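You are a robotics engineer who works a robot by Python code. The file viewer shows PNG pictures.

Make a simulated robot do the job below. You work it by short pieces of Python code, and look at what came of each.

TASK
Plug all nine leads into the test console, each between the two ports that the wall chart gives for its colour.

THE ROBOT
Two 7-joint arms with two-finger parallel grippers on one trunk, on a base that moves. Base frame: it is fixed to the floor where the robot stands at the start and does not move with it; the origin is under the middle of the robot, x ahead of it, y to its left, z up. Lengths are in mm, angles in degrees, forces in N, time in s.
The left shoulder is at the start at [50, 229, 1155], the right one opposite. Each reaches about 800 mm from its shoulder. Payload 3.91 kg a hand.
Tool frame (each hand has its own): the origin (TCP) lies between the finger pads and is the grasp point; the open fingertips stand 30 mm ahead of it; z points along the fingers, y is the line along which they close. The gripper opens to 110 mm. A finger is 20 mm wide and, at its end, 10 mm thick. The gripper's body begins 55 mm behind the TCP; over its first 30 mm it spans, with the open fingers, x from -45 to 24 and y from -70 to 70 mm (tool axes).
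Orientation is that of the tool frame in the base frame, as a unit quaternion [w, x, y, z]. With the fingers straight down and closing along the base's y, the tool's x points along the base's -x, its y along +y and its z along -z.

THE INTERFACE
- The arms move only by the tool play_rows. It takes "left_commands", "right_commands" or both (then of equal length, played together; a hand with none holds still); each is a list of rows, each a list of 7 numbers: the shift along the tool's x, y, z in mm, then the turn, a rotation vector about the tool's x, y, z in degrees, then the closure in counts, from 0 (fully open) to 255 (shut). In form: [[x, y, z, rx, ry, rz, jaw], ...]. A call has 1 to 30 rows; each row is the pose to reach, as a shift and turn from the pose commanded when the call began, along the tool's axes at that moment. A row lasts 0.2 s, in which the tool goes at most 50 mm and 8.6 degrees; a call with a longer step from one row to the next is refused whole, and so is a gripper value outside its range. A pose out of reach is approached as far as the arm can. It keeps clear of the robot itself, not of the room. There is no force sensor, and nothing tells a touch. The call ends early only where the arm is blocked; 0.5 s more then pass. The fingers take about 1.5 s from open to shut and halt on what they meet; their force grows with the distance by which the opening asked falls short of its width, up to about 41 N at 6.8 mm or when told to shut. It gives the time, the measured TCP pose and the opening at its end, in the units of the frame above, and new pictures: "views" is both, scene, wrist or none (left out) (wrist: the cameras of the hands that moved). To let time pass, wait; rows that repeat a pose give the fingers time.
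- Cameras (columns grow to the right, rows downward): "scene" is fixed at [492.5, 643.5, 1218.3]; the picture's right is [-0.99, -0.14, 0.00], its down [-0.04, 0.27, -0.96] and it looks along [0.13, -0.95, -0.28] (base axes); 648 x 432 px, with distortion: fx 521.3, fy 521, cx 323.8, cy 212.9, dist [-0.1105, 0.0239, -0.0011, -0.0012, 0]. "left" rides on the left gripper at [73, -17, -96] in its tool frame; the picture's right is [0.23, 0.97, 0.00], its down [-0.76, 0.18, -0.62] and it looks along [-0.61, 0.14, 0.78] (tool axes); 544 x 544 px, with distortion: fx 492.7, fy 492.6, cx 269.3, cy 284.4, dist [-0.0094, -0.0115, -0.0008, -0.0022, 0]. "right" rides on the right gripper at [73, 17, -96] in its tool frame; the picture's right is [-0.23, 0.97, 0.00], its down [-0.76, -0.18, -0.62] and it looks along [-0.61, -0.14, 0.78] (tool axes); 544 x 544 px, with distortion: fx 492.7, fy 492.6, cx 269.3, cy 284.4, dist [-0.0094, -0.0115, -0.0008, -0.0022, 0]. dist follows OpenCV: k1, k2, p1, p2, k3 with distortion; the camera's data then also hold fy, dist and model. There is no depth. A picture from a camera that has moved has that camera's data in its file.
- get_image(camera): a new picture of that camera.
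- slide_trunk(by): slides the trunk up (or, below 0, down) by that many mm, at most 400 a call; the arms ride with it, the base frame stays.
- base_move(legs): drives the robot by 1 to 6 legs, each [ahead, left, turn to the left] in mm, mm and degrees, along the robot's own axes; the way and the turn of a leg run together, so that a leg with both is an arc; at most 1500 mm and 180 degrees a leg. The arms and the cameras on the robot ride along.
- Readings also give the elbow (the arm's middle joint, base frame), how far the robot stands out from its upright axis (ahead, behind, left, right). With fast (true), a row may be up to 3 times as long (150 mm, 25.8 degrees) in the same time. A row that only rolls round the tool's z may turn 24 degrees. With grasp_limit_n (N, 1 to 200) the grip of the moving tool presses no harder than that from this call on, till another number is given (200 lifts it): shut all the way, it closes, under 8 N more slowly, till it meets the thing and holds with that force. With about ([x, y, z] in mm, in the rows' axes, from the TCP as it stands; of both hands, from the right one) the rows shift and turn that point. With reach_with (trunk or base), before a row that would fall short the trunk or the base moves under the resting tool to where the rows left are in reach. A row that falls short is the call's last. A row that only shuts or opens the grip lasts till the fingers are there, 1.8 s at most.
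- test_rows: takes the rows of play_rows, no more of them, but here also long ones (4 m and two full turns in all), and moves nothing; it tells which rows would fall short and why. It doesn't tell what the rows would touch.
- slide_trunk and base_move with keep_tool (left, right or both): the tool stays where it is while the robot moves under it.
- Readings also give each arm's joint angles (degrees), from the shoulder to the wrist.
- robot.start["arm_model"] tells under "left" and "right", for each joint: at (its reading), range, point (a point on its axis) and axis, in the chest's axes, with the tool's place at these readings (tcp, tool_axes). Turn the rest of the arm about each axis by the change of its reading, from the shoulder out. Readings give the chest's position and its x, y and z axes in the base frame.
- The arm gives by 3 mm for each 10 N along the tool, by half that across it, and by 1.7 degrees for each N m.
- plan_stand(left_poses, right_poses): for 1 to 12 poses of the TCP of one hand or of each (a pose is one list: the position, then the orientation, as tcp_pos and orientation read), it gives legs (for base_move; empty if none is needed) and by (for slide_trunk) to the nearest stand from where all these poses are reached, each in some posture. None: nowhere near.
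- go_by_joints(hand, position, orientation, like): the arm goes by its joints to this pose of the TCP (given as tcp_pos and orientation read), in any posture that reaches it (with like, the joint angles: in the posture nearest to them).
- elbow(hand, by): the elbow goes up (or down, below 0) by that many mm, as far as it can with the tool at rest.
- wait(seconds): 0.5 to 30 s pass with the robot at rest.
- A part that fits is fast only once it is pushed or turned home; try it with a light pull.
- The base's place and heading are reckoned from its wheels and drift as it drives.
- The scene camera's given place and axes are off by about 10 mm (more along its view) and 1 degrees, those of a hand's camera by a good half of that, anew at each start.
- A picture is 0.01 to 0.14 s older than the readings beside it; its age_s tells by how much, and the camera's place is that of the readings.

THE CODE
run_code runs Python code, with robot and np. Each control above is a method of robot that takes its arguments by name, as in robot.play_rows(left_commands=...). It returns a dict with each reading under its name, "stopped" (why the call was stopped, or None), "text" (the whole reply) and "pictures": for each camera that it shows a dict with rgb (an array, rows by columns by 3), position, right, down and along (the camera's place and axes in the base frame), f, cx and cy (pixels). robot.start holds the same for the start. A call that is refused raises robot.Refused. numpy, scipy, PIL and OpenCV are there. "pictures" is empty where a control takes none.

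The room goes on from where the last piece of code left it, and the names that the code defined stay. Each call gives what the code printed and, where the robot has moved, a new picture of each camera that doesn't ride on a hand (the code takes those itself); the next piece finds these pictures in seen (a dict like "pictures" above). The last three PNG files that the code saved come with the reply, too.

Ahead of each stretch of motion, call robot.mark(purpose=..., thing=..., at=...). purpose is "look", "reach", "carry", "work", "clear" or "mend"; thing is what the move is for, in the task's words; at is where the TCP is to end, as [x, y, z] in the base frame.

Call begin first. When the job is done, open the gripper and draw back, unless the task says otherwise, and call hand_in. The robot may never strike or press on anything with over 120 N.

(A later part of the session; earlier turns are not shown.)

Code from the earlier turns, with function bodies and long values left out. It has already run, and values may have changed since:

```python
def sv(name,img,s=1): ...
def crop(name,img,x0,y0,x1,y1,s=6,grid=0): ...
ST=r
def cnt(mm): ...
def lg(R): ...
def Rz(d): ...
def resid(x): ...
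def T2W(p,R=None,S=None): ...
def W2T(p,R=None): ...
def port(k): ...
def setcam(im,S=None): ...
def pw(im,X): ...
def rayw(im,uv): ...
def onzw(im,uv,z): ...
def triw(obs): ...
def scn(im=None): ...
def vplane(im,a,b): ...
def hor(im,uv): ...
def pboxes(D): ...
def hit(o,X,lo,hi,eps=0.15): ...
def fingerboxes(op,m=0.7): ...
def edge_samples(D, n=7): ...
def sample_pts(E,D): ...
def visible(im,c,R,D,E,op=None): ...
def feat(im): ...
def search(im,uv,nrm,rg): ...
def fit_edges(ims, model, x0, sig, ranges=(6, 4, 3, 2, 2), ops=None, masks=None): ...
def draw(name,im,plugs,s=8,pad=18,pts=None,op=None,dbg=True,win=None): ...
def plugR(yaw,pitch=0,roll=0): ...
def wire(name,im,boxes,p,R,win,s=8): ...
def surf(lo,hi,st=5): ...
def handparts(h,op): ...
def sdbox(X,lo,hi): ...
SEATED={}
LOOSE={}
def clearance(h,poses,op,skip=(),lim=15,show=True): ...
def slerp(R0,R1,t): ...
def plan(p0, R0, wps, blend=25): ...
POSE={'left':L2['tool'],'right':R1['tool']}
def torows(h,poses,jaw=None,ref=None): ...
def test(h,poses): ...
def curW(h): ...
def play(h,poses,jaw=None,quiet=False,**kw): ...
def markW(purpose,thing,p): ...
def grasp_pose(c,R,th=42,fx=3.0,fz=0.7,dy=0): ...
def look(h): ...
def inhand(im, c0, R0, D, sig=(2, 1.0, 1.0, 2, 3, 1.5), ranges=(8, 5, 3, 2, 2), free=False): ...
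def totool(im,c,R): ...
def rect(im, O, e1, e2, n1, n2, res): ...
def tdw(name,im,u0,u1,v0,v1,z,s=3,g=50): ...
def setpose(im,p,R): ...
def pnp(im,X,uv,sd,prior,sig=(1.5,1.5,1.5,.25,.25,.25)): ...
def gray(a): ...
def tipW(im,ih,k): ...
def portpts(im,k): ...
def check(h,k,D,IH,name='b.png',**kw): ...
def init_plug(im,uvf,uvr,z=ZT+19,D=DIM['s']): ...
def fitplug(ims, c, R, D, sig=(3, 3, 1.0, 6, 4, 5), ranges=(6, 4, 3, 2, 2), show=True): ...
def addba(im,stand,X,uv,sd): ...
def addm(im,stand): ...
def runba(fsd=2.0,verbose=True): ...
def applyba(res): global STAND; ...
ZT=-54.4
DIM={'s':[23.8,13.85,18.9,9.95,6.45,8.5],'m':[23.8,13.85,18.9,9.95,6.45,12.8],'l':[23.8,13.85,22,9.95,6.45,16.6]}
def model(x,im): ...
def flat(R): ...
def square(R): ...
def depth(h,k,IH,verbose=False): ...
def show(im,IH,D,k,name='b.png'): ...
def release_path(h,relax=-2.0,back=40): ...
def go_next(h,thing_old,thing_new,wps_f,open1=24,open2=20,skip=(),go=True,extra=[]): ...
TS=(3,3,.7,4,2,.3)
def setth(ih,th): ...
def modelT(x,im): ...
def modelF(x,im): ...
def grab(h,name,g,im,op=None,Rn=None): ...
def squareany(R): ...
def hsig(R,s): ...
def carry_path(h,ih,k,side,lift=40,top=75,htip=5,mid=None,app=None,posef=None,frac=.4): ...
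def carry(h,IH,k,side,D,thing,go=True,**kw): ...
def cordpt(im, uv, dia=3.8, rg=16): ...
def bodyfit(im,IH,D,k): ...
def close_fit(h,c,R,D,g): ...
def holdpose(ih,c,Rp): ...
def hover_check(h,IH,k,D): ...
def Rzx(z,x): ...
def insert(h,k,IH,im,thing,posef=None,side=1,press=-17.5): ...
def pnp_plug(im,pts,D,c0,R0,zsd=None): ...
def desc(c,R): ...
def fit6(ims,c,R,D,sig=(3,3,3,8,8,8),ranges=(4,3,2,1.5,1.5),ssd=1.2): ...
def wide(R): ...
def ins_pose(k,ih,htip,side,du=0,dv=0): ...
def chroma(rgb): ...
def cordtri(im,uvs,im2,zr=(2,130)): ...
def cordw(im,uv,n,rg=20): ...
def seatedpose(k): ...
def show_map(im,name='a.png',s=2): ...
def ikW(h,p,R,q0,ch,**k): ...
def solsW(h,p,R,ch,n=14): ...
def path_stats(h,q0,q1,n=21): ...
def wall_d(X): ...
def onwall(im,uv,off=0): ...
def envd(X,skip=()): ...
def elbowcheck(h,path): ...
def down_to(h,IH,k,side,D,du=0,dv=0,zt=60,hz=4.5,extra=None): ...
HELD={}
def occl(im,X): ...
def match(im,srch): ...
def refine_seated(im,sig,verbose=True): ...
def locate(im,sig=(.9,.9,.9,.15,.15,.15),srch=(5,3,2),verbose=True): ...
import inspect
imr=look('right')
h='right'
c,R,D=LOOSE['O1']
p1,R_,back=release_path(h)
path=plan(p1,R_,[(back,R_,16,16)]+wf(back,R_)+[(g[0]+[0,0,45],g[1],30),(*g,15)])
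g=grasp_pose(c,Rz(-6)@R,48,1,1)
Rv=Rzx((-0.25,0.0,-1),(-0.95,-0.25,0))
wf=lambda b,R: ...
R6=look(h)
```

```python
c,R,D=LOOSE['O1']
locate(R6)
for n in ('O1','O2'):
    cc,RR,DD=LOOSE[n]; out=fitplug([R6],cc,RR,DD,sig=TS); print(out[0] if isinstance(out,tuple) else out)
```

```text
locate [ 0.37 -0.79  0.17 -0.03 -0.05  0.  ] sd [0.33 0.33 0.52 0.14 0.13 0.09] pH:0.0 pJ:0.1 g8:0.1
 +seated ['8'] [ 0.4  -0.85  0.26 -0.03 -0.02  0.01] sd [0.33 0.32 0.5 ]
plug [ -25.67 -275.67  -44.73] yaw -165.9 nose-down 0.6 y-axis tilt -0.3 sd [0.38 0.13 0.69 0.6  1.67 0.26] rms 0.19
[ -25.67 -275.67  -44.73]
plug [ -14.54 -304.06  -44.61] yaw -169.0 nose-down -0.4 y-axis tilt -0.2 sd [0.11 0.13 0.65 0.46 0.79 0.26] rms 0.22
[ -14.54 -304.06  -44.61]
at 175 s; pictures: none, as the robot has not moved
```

```python
for n in ('O1','O2'):
    cc,RR,DD=LOOSE[n]; LOOSE[n]=fitplug([R6],cc,RR,DD,sig=TS,show=False)
c,R,D=LOOSE['O1']; Rg=plugR(-174)
g=grasp_pose(c,Rg,48.5,1,1,dy=-0.3); clearance(h,[g],20,skip=('O1',))
POSE[h]=R6['tool']
path=plan(*POSE[h],[(g[0]+[0,0,42],g[1],25)]); clearance(h,path,20); markW('reach','orange lead',g[0])
play(h,path,cnt(20)); im=look(h)
cc=fitplug([im],c,R,D,sig=TS); c2=fitplug([im],*LOOSE['O2'],sig=TS); draw('b.png',im,[cc,c2],pad=50); sv('a.png',im['rgb'],1.3)
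```

```text
clear {'tips-O2': (1.8, 0), 'body-console': (3.3, 0), 'body-plate': (3.5, 0), 'tips-table': (4.0, 0), 'fing-O2': (5.0, 0), 'wrist-plate': (9.3, 0), 'fing-console': (10.0, 0)}
clear {'body-plate': (9.3, 4)}
right at [  -8.5 -272.    19.8] err [-1.6  1.4 -1. ] [-0.4  0.6 -0.1] open 19.5 q [  91   41 -116   68  114 -108   19] elb [-144. -363.  274.] chz 1149.5 t 176.0
plug [ -22.89 -273.61  -44.95] yaw -165.7 nose-down -0.2 y-axis tilt -0.4 sd [0.19 0.12 0.65 0.37 1.27 0.26] rms 0.27
plug [ -14.54 -304.06  -44.61] yaw -169.0 nose-down -0.4 y-axis tilt -0.2 sd [3.  3.  0.7 4.  2.  0.3] rms 0.00
at 176 s; pictures: scene, b.png, a.png
```

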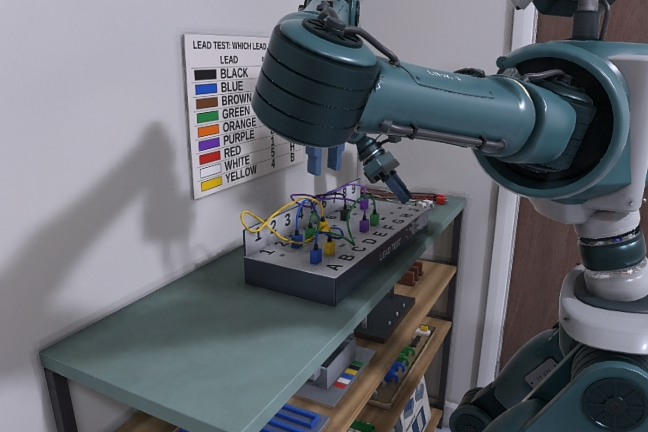

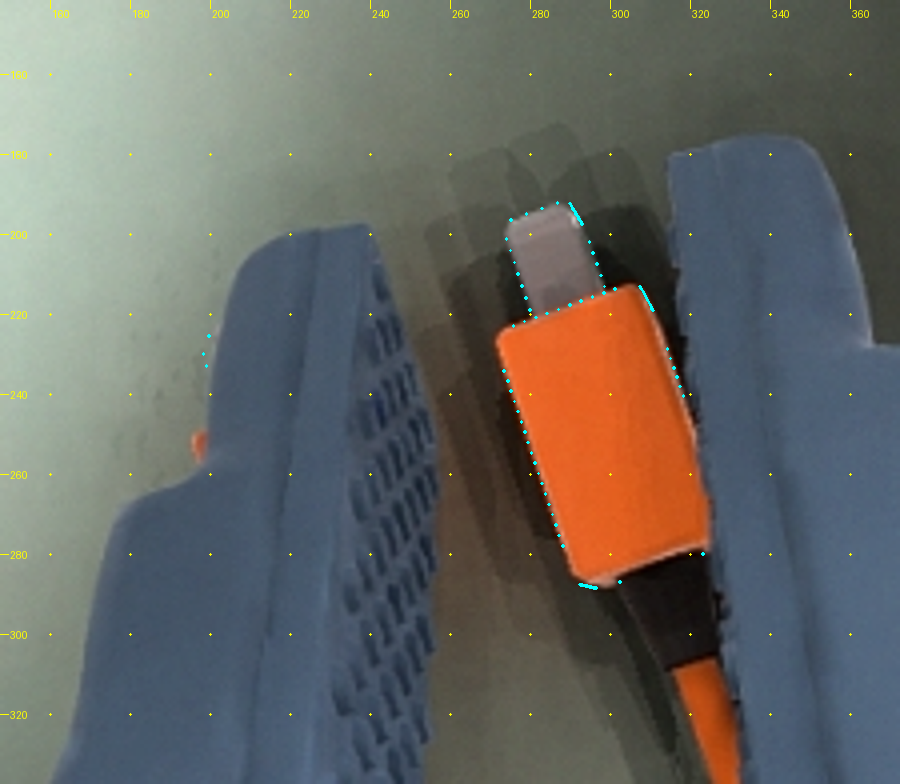

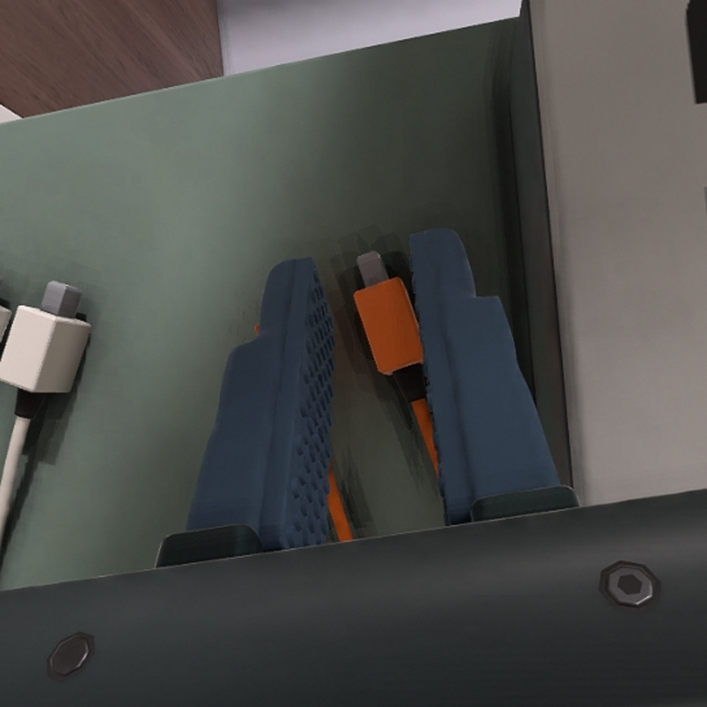

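```python
LOOSE['O1']=cc
g=grasp_pose(cc[0],plugR(-174),48.5,1,1.2,dy=0.0)
im2,IH=grab(h,'O1',g,im); sv('a.png',im2['rgb'],1.3); print(IH[0],lg(IH[1]),ST['right_opening'])
```

```text
clear {'body-plate': (1.7, 3), 'body-console': (3.3, 3), 'tips-O2': (3.5, 3), 'tips-table': (4.0, 3), 'wrist-plate': (6.0, 3), 'fing-O2': (7.0, 3), 'fing-console': (8.5, 3)}
right at [  -2.3 -273.   -20.2] err [ 1.8 -1.4  1.1] [ 0.1 -0.3  0.4] open 12.7 q [  86   38 -115   63  112 -104   16] elb [-135. -350.  251.] chz 1149.5 t 177.9
nominal [-1.54  0.05 30.24]
inhand corr [ 0.13  0.14 -0.51  0.    0.11  0.41] sd [0.32 0.15 0.93 0.42 1.12 0.48] rms 0.30 | centre [-1.78 -0.09 30.71] tip [14.71 -0.25 45.26] theta 48.6
[-1.78 -0.09 30.71] [-168.22    0.6   -63.63] 12.7
at 178 s; pictures: scene, b.png, a.png
```

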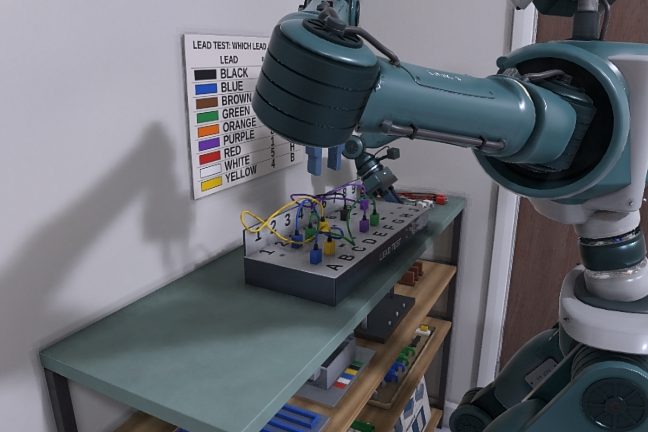

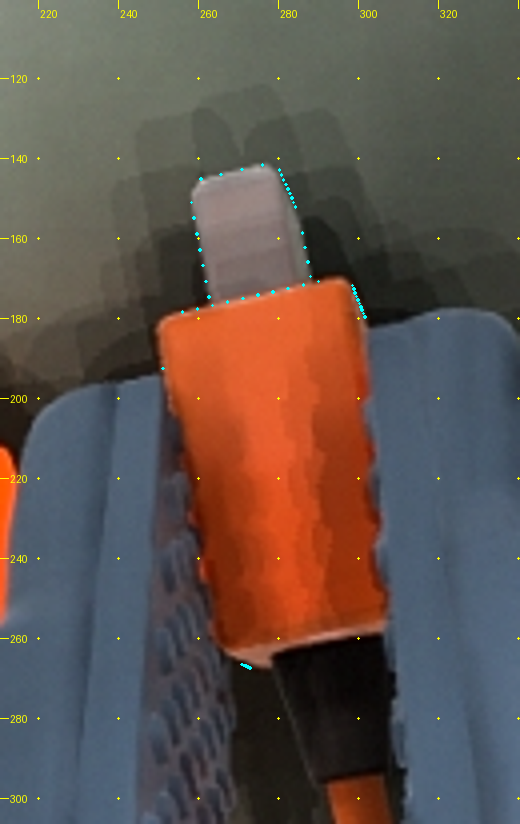

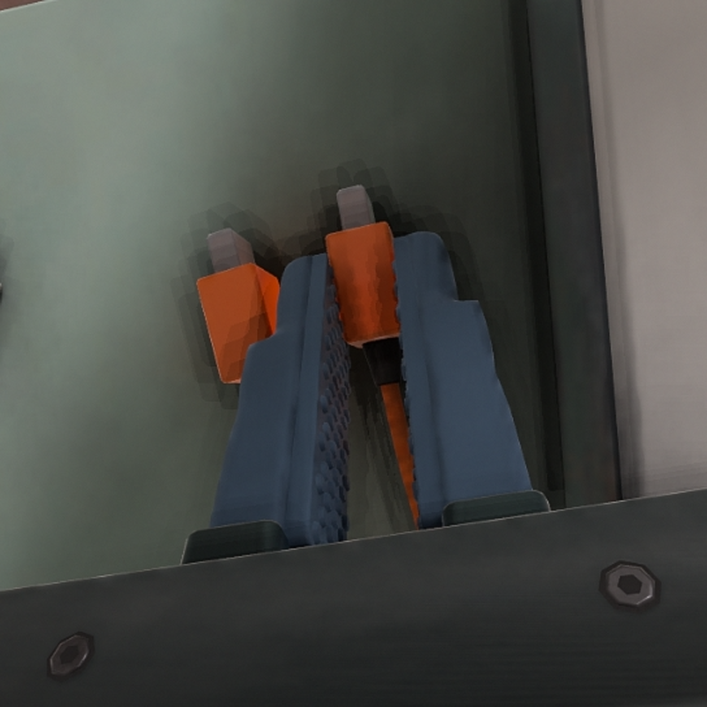

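```python
IH=(IH[0]+IH[1][:,2]*0.3,IH[1]); D=LOOSE.pop('O1')[2]; POSE[h]=curW(h); k='7'
p,R=POSE[h]; Rv=Rzx((0,0.25,-1),(0,-1,0))
wps=[(p+[-2,-4,45],R,18,20),(np.array([15,-235,125.]),slerp(R,Rv,0.45),35,45),(port(k)+[0,-22,138],Rv,35)]
path=plan(p,R,wps); clearance(h,path,13); r=test(h,path+[ins_pose(k,IH,-17,-1)]); elbowcheck(h,path)
if 'every row' in r['text']:
    markW('carry','orange lead, to port 7',ins_pose(k,IH,4,-1)[0]); play(h,path); im=look(h); locate(im); show_map(im)
```

```text
clear {'body-plate': (4.1, 0), 'tips-O2': (5.7, 0), 'wrist-plate': (12.1, 0), 'body-console': (13.5, 0)}
test: every row is in reach
model elbow: wall 91 minz 259 end [-169. -387.  310.] [ 99.  48. -94.  99. 106. -81. -40.]
right at [  33.9 -120.   138.9] err [-1.2  0.2  0.9] [-0.1 -0.  -0.1] open 12.7 q [ 99  48 -94  99 105 -81 -39] elb [-172. -388.  309.] chz 1152.2 t 181.2
locate [ 0.6  -0.65  0.75  0.14  0.07 -0.02] sd [0.29 0.2  0.37 0.08 0.1  0.04] gB:0.0 gC:0.1 pC:0.5 gD:0.2 pD:0.3 gE:0.2 gF:0.3 gG:0.3 pG:0.4 g3:0.2 g6:0.3 g7:0.6 p7:0.1
 +seated ['E', 'F', '6'] [ 0.51 -0.69  0.68  0.16  0.06 -0.03] sd [0.28 0.2  0.35]
at 181 s; pictures: scene, a.png
```

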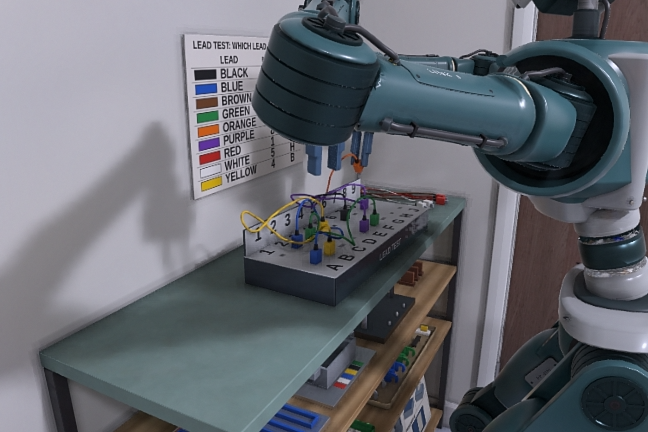

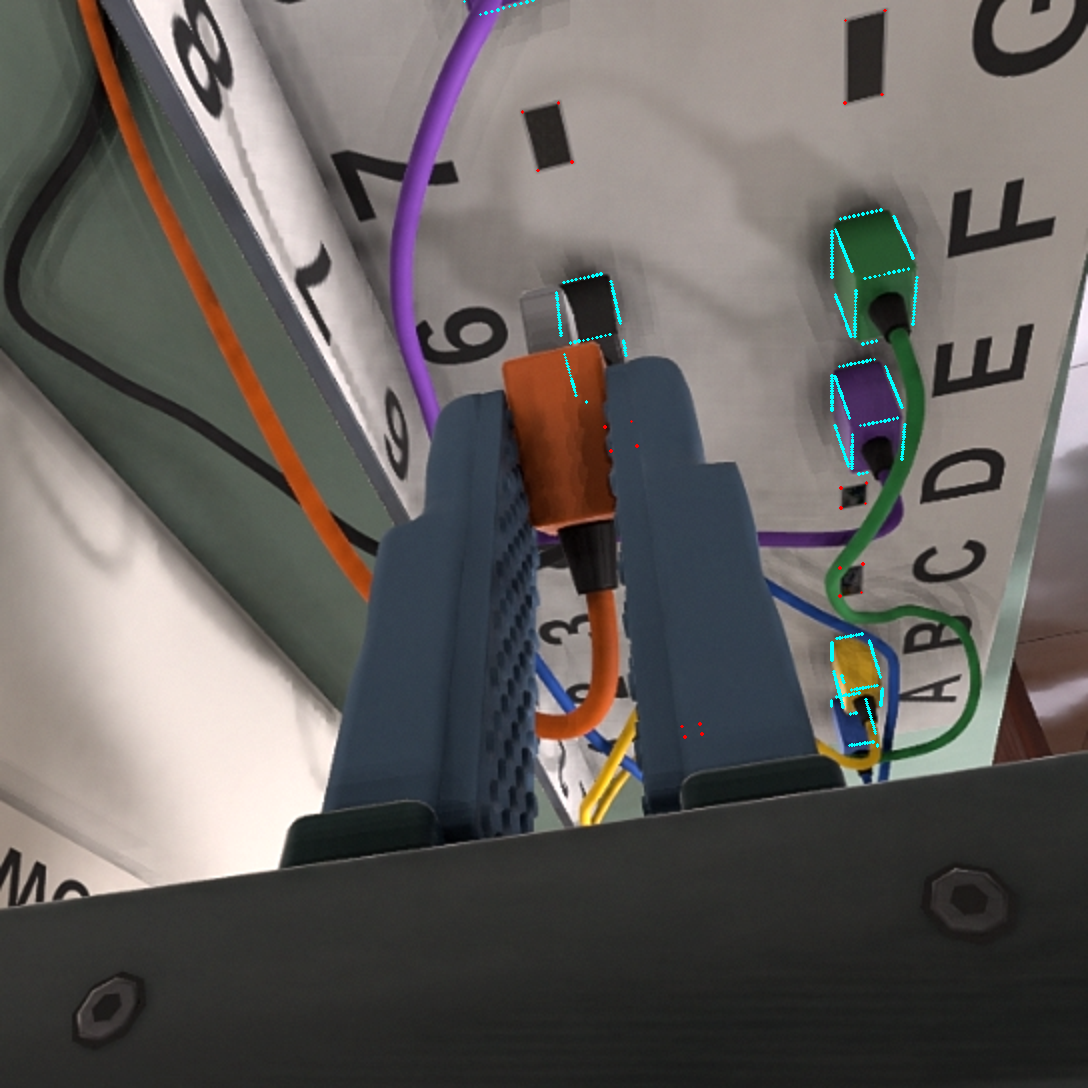

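```python
POSE[h]=im['tool']; im,ih=down_to(h,IH,k,-1,D,du=-9,dv=0); HELD[h]=(IH,D)
```

```text
clear {'body-plate': (0.7, 8), 'fing-s8': (3.4, 8), 'tips-console': (3.5, 8), 'tips-s8': (12.4, 8)}
test: every row is in reach
model elbow: wall 49 minz 227 end [-213. -423.  227.] [ 74.  58. -87.  93. 127. -57. -72.]
right at [  34.5 -121.6   45.4] err [-0.7  0.5 -0.1] [ 0.2 -0.2  0.1] open 12.7 q [ 72  58 -85  93 126 -57 -72] elb [-213. -422.  222.] chz 1151.4 t 183.2
locate [ 0.76 -0.86 -0.54  0.   -0.01  0.01] sd [0.36 0.7  0.36 0.14 0.15 0.14] g6:0.2 g7:0.2 g8:1.1
 +seated ['E', '8', 'F', '6'] [ 0.72 -1.63 -0.3  -0.05  0.03  0.02] sd [0.18 0.34 0.18]
inhand corr [ 0.5  -0.04 -0.08 -0.08 -0.43  0.27] sd [0.39 0.18 0.97 0.48 1.85 0.57] rms 0.28 | centre [-1.26 -0.05 30.87] tip [15.34 -0.31 45.3 ] theta 49.0
tip [ 0.26 -0.71  3.91] refit [ 0.33 -0.8   3.42]
at 183 s; pictures: scene, b.png, a.png
```

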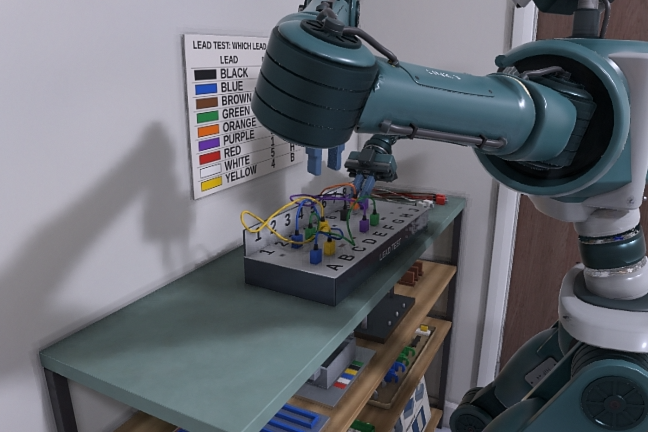

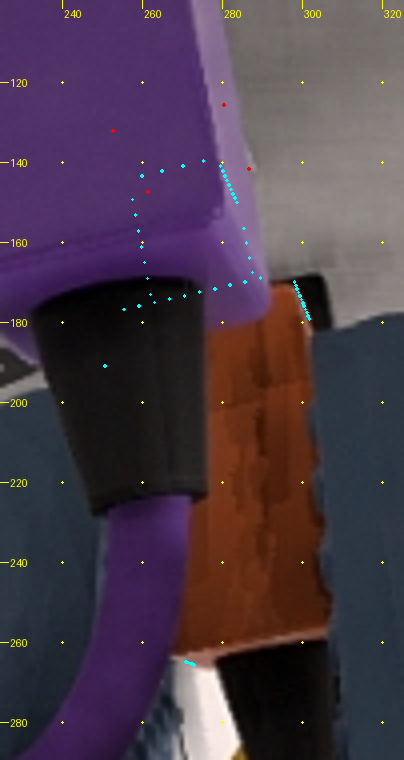

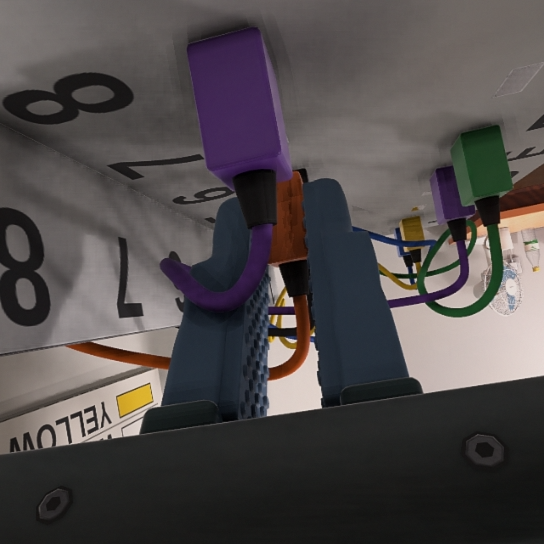

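```python
IH=(0.7*IH[0]+0.3*ih[0],IH[1]); HELD[h]=(IH,D)
ok,im=insert(h,k,IH,im,'orange lead',side=-1); show(im,IH,D,k); sv('a.png',im['rgb'],1.3)
```

```text
tip [ 0.08  0.29 -1.91] cmd [ 0.  0. -5.] nfeat 3 open 12.7
  tip [ 0.08 -0.02 -8.88] cmd [  0.    0.  -17.5] nfeat 2 open 12.7
NOT HOME
at 185 s; pictures: scene, b.png, a.png
```

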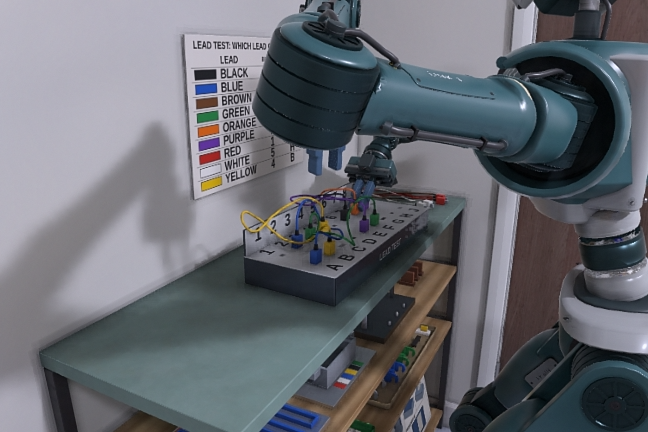

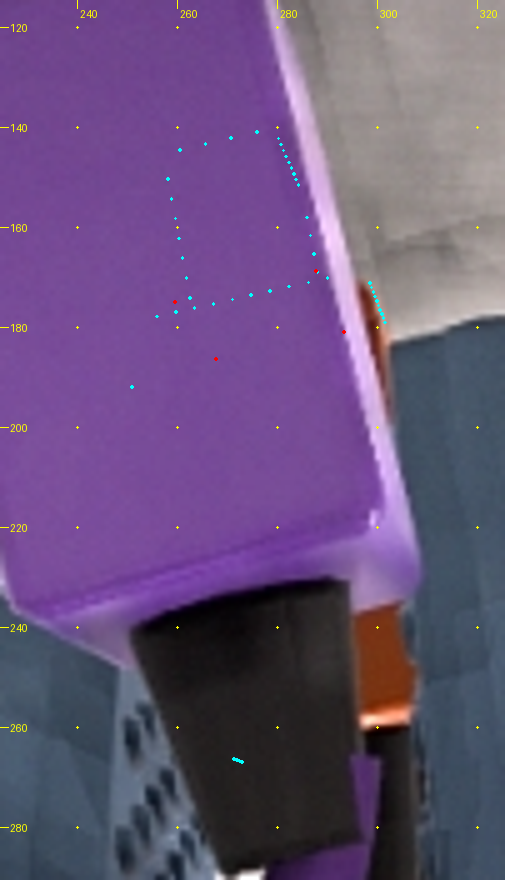

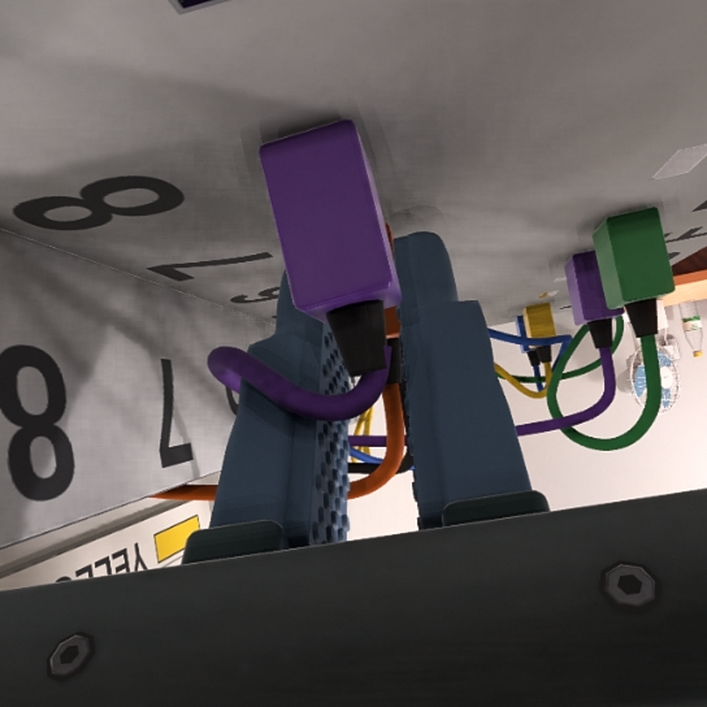

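```python
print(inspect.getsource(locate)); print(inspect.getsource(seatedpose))
im=look(h); sv8=SEATED.pop('8'); locate(im); SEATED['8']=sv8; print(tipW(im,IH,k))
c8,R8=seatedpose('8'); f8=fit6([im],c8,R8,[23.9,14,20,0.01,6,6]); print(f8[0]-c8, lg(f8[1]@R8.T))
draw('b.png',im,[(c8,R8,[23.9,14,20,0.01,6,6])],pad=60)
pt,Rt=im['tool']; print(lg(Rt@POSE[h][1].T), pt-POSE[h][0])
```

```text
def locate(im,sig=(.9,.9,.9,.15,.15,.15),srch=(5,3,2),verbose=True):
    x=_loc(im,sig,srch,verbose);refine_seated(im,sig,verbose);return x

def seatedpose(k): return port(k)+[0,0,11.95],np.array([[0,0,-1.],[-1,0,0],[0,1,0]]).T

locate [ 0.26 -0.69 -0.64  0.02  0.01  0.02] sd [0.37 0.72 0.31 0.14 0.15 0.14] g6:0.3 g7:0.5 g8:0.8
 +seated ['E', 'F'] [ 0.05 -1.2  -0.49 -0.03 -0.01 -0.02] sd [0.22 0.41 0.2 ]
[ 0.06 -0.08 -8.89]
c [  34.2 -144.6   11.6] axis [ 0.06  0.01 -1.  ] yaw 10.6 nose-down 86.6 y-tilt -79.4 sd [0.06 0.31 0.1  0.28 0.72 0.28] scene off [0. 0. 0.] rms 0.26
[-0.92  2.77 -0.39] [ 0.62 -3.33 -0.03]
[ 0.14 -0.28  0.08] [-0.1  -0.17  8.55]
at 185 s; pictures: b.png
```

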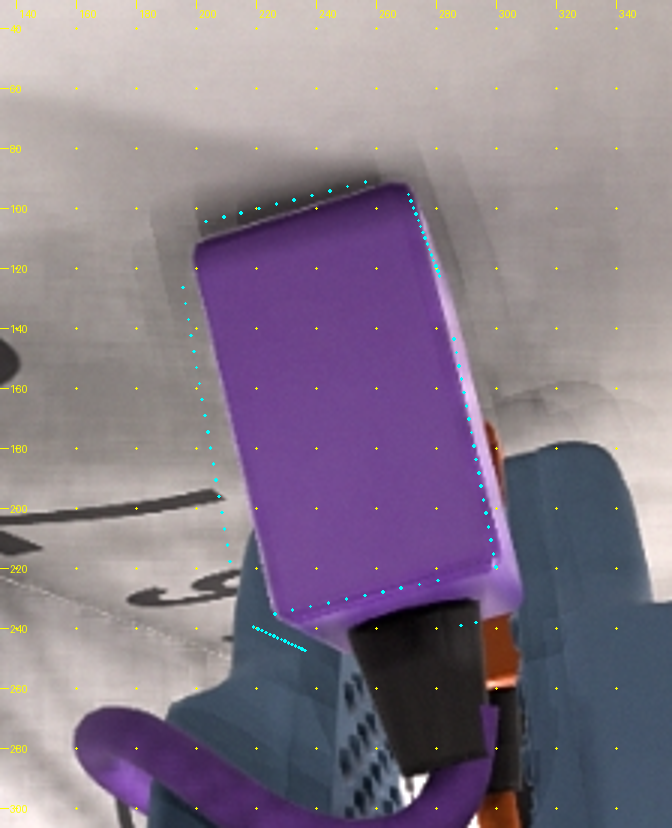

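```python
POSE[h]=im['tool']
p0=ins_pose(k,IH,-8.7,-1); cP=port(k)+[0,0,22-8.9]; RP=p0[1]@IH[1]
g=grasp_pose(cP,RP,39,0.0,1.0); clearance(h,[g,(g[0]+[0,0,-1.5],g[1])],13); test(h,[p0,g])
markW('mend','orange lead, in port 7',g[0])
play(h,[p0],cnt(18.5),quiet=True)
play(h,plan(*p0,[(*g,8)]),quiet=True); play(h,[g],255)
im=look(h); locate(im)
cn=g[1].T@(cP-g[0]); Rn=g[1].T@RP
pt,Rt=im['tool']; cn2=Rt.T@(cP-pt); print(cn,cn2)
show(im,(cn2,Rt.T@RP),D,k); sv('a.png',im['rgb'],1.3)
```

```text
clear {'tips-console': (5.3, 1), 'fing-s8': (10.1, 1), 'body-plate': (11.8, 1), 'tips-s8': (14.6, 1)}
test: every row is in reach
right at [  34.1 -117.1   29.9] err [-1.   1.  -6.5] [-0.3  0.  -0.5] open 12.9 q [ 78  55 -92  95 116 -56 -62] elb [-199. -414.  238.] chz 1150.8 t 187.1
locate [ 0.56 -0.92 -0.48  0.01 -0.    0.01] sd [0.4  0.69 0.44 0.15 0.15 0.15] g7:0.5 g8:1.3
 +seated ['E', 'F', '8'] [ 0.31 -1.28 -0.59 -0.22 -0.16  0.09] sd [0.17 0.32 0.18]
[-0.78 -0.   30.63] [-4.63 -0.06 24.78]
at 187 s; pictures: scene, b.png, a.png
```

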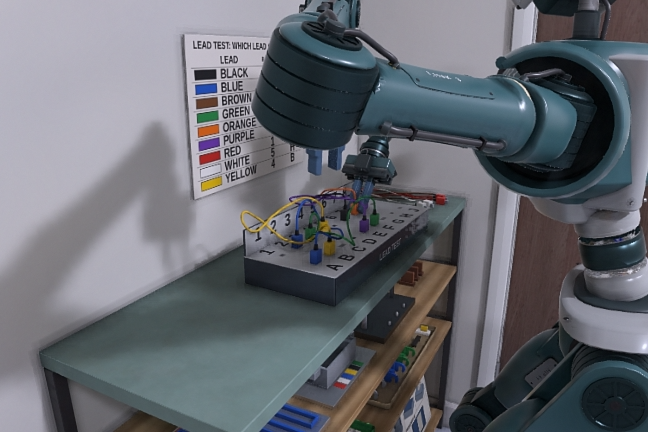

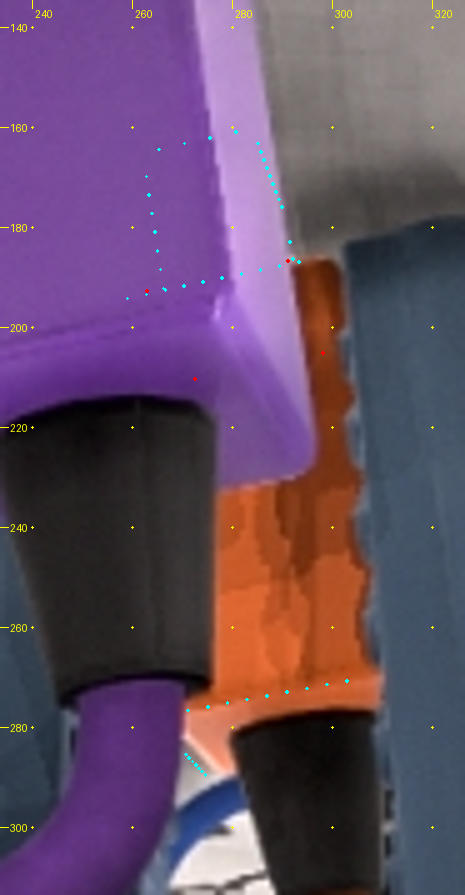

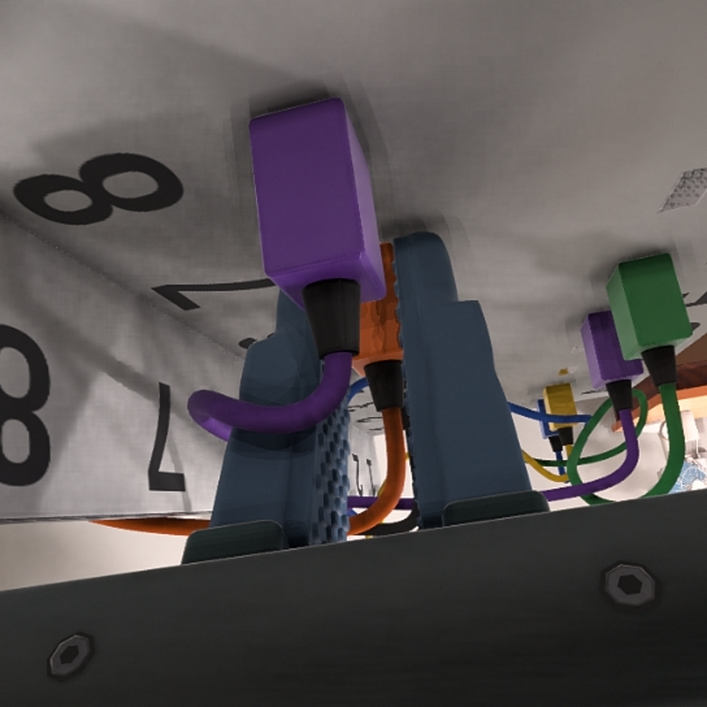

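```python
POSE[h]=(g[0]+[0.1,0.0,-8.55],g[1])
cP=port(k)+[0,0,22-8.4]; g=grasp_pose(cP,RP,39,0.0,1.0)
play(h,[(POSE[h][0]+[0,0,1.6],POSE[h][1])],cnt(18),quiet=True)
play(h,[g],quiet=True); play(h,[g],255)
im=look(h); locate(im)
pt,Rt=im['tool']; cn2=Rt.T@(cP-pt); print(cn2, pt-g[0])
show(im,(cn2,Rt.T@RP),D,k); sv('a.png',im['rgb'],1.3)
```

```text
right at [  35.2 -116.7   36.5] err [ 0.1  1.5 -0.4] [-0.6  0.6 -0.3] open 13.1 q [ 79  55 -92  96 116 -58 -61] elb [-198. -412.  240.] chz 1150.8 t 188.9
locate [-0.21 -0.46 -0.44  0.   -0.01  0.02] sd [0.26 0.45 0.32 0.15 0.14 0.14] pG:0.4 g7:0.5 g8:0.7
 +seated ['E', 'F', '8'] [-0.3  -0.84 -0.28 -0.05 -0.04 -0.  ] sd [0.17 0.3  0.19]
[-0.64  0.04 29.91] [ 0.14  0.83 -0.24]
at 189 s; pictures: scene, b.png, a.png
```

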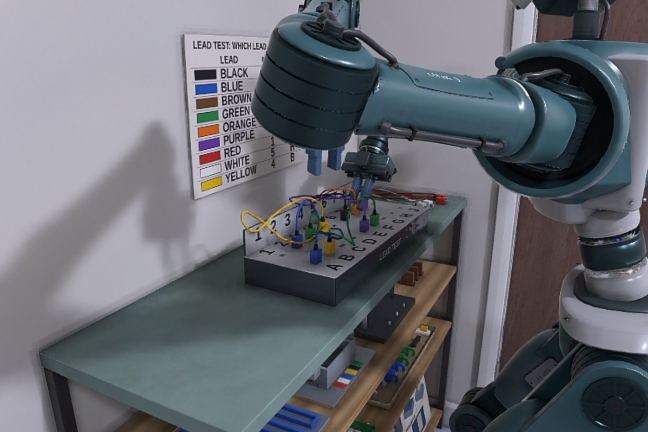

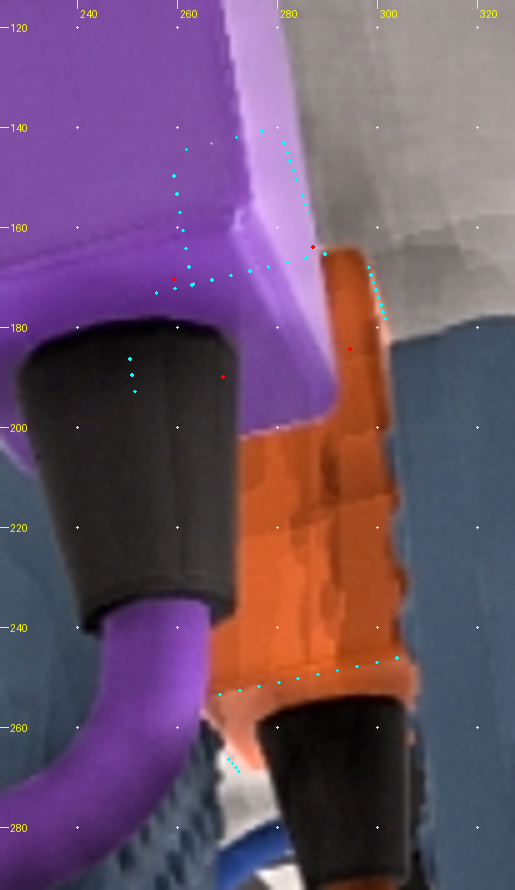

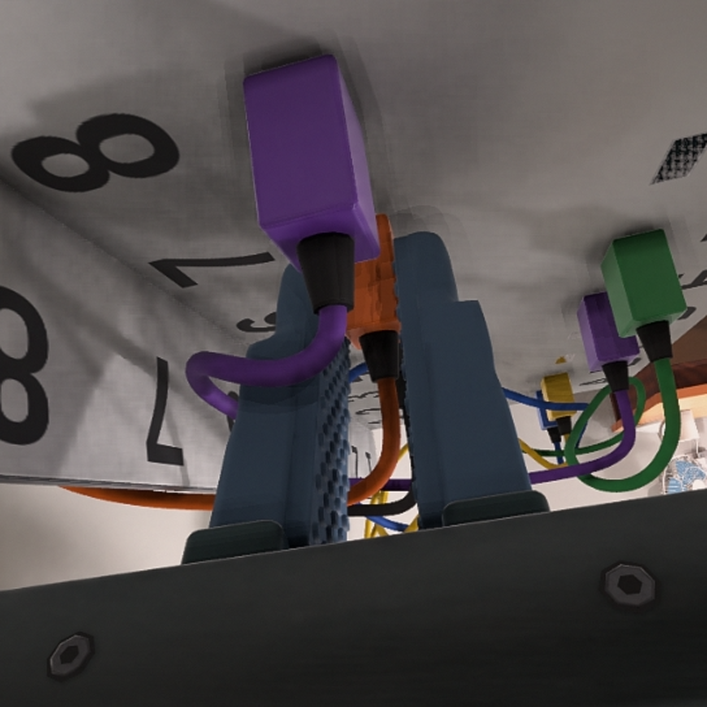

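```python
Rn=Rt.T@RP; IH=(cn2+Rn[:,0]*0.2,Rn); HELD[h]=(IH,D); POSE[h]=im['tool']
def press(h,k,IH,thing,side,press=-17.5):
    posef=lambda z:ins_pose(k,IH,z,side)
    markW('work',thing+', into port '+k,posef(-10)[0])
    play(h,plan(*POSE[h],[(*posef(press),3.5)]),quiet=True)
    im,t=depth(h,k,IH)
    if t[2]>-9.75: print('NOT HOME'); return False,im
    play(h,plan(*POSE[h],[(*posef(t[2]+2.0),5)]),quiet=True)
    im2,t2=depth(h,k,IH)
    ok=t2[2]<t[2]+0.5; print('HOLDS' if ok else 'CAME LOOSE'); return ok,im2
ok,im=press(h,k,IH,'orange lead',-1); show(im,IH,D,k); sv('a.png',im['rgb'],1.3)
```

```text
tip [ 0.08  0.16 -9.84] cmd [  0.    0.  -17.5] nfeat 4 open 13.1
  tip [ 0.01  0.24 -9.92] cmd [ 0.    0.   -7.84] nfeat 3 open 13.1
HOLDS
at 191 s; pictures: scene, b.png, a.png
```

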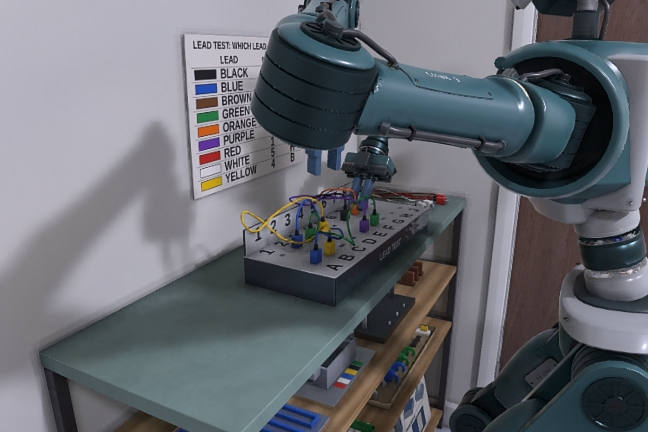

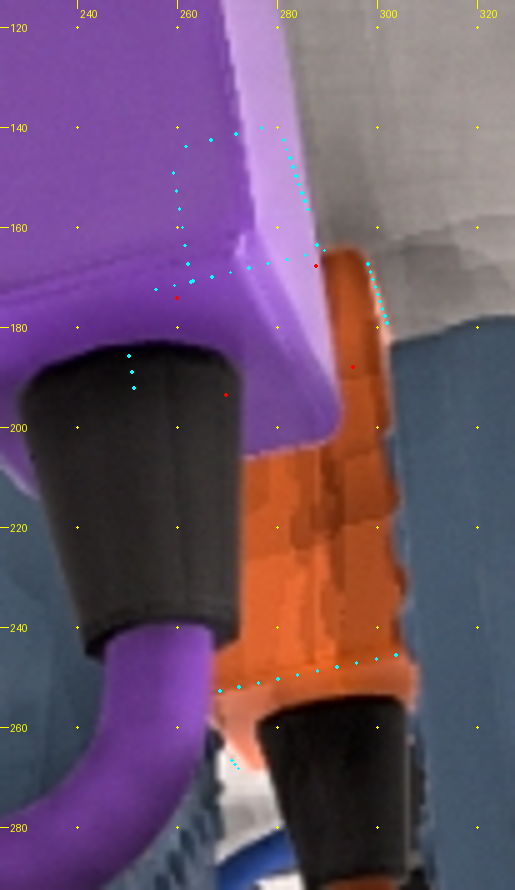

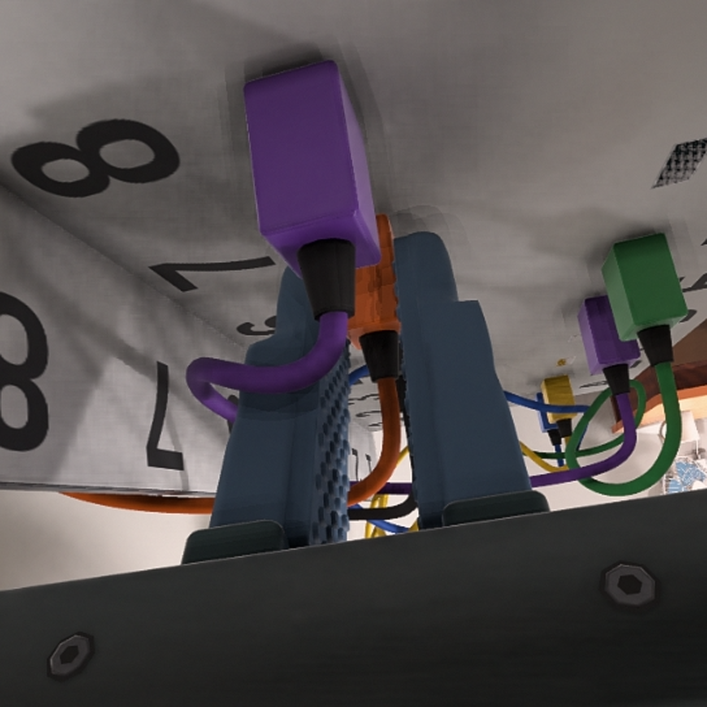

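```python
SEATED['7']='orange'
im=look(h); s8=SEATED.pop('8'); s7=SEATED.pop('7'); locate(im); SEATED['8']=s8; SEATED['7']=s7
c8,R8=seatedpose('8'); f8=fit6([im],c8,R8,[23.9,14,20,0.01,6,6],sig=(1,.5,2,4,4,4)); print(f8[0]-c8, lg(f8[1]@R8.T))
draw('b.png',im,[(c8,R8,[23.9,14,20,0.01,6,6])],pad=40)
crop('a.png',np.clip(im['rgb']*1.6,0,255),170,25,290,100,8,0)
crop('c.png',np.clip(imr['rgb']*1.6,0,255),0,0,272,200,3,0)
```

```text
locate [-0.12 -0.99 -0.44  0.01 -0.    0.02] sd [0.28 0.48 0.34 0.15 0.14 0.14] pG:0.7 g7:0.5 g8:1.1
 +seated ['E', 'F', '6'] [-0.25 -1.17 -0.42 -0.09 -0.06 -0.02] sd [0.21 0.36 0.24]
c [  35.1 -147.    11.7] axis [-0.    0.01 -1.  ] yaw 90.1 nose-down 89.1 y-tilt 0.8 sd [0.07 0.3  0.21 0.28 1.21 0.32] scene off [0. 0. 0.] rms 0.35
[ 0.01  0.36 -0.25] [ 0.85  0.01 -0.73]
at 191 s; pictures: b.png, a.png, c.png
```

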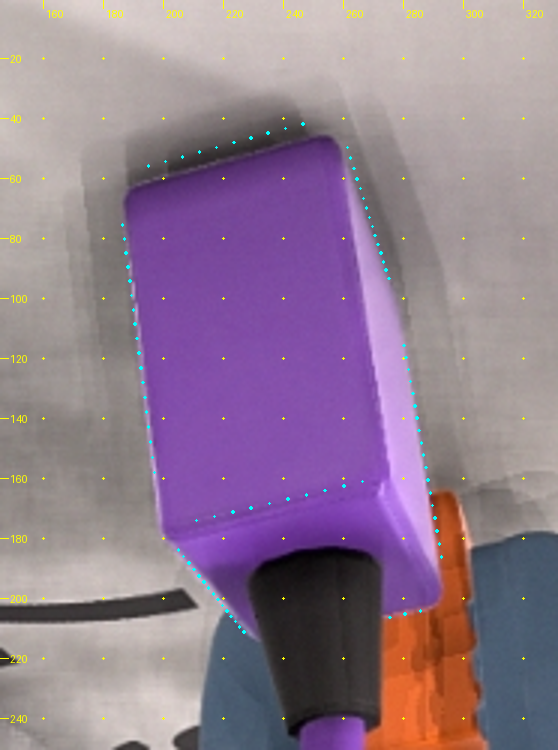

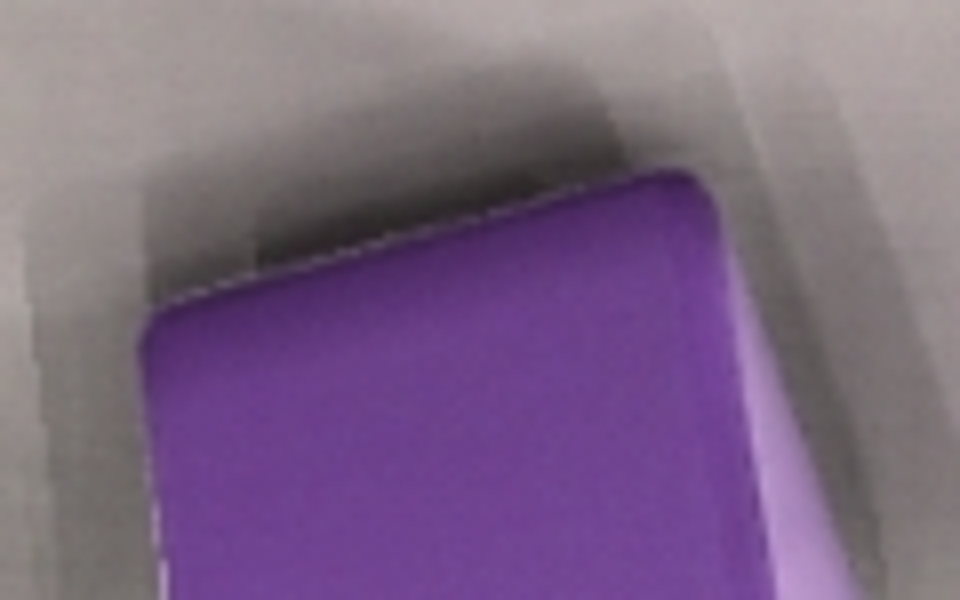

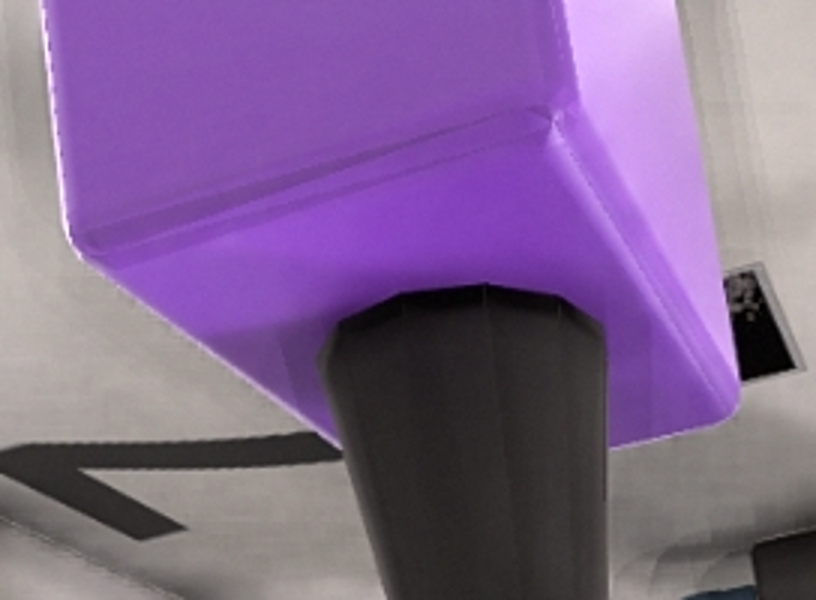

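```python
HELD[h]=None
LOOSE['K1']=(np.array([82,-322,-44.8]),plugR(-97),DIM['l'])
Rv=Rzx((-0.1,-0.45,-1),(-0.3,-1,0))
wf=lambda b,R:[(np.array([45,-185,135.]),slerp(R,Rv,0.5),35,35),(np.array([88,-295,95.]),Rv,35)]
ok=go_next(h,'orange lead','black lead',wf,open1=20,open2=24,skip=('7',))
R7=look(h); sv('a.png',np.clip(R7['rgb']*1.4,0,255),1.6); tdw('b.png',R7,-60,250,-450,-130,ZT+3,s=3)
```

```text
clear {'tips-s8': (14.4, 0), 'fing-s8': (14.5, 0)}
test: every row is in reach
right at [  86.9 -294.    92. ] err [-1.1  1.  -3. ] [ 0.6 -0.1  0.2] open 23.9 q [ 101   43 -109   79   84  -98  -39] elb [-153. -367.  316.] chz 1151.3 t 195.6
at 196 s; pictures: scene, a.png, b.png
```

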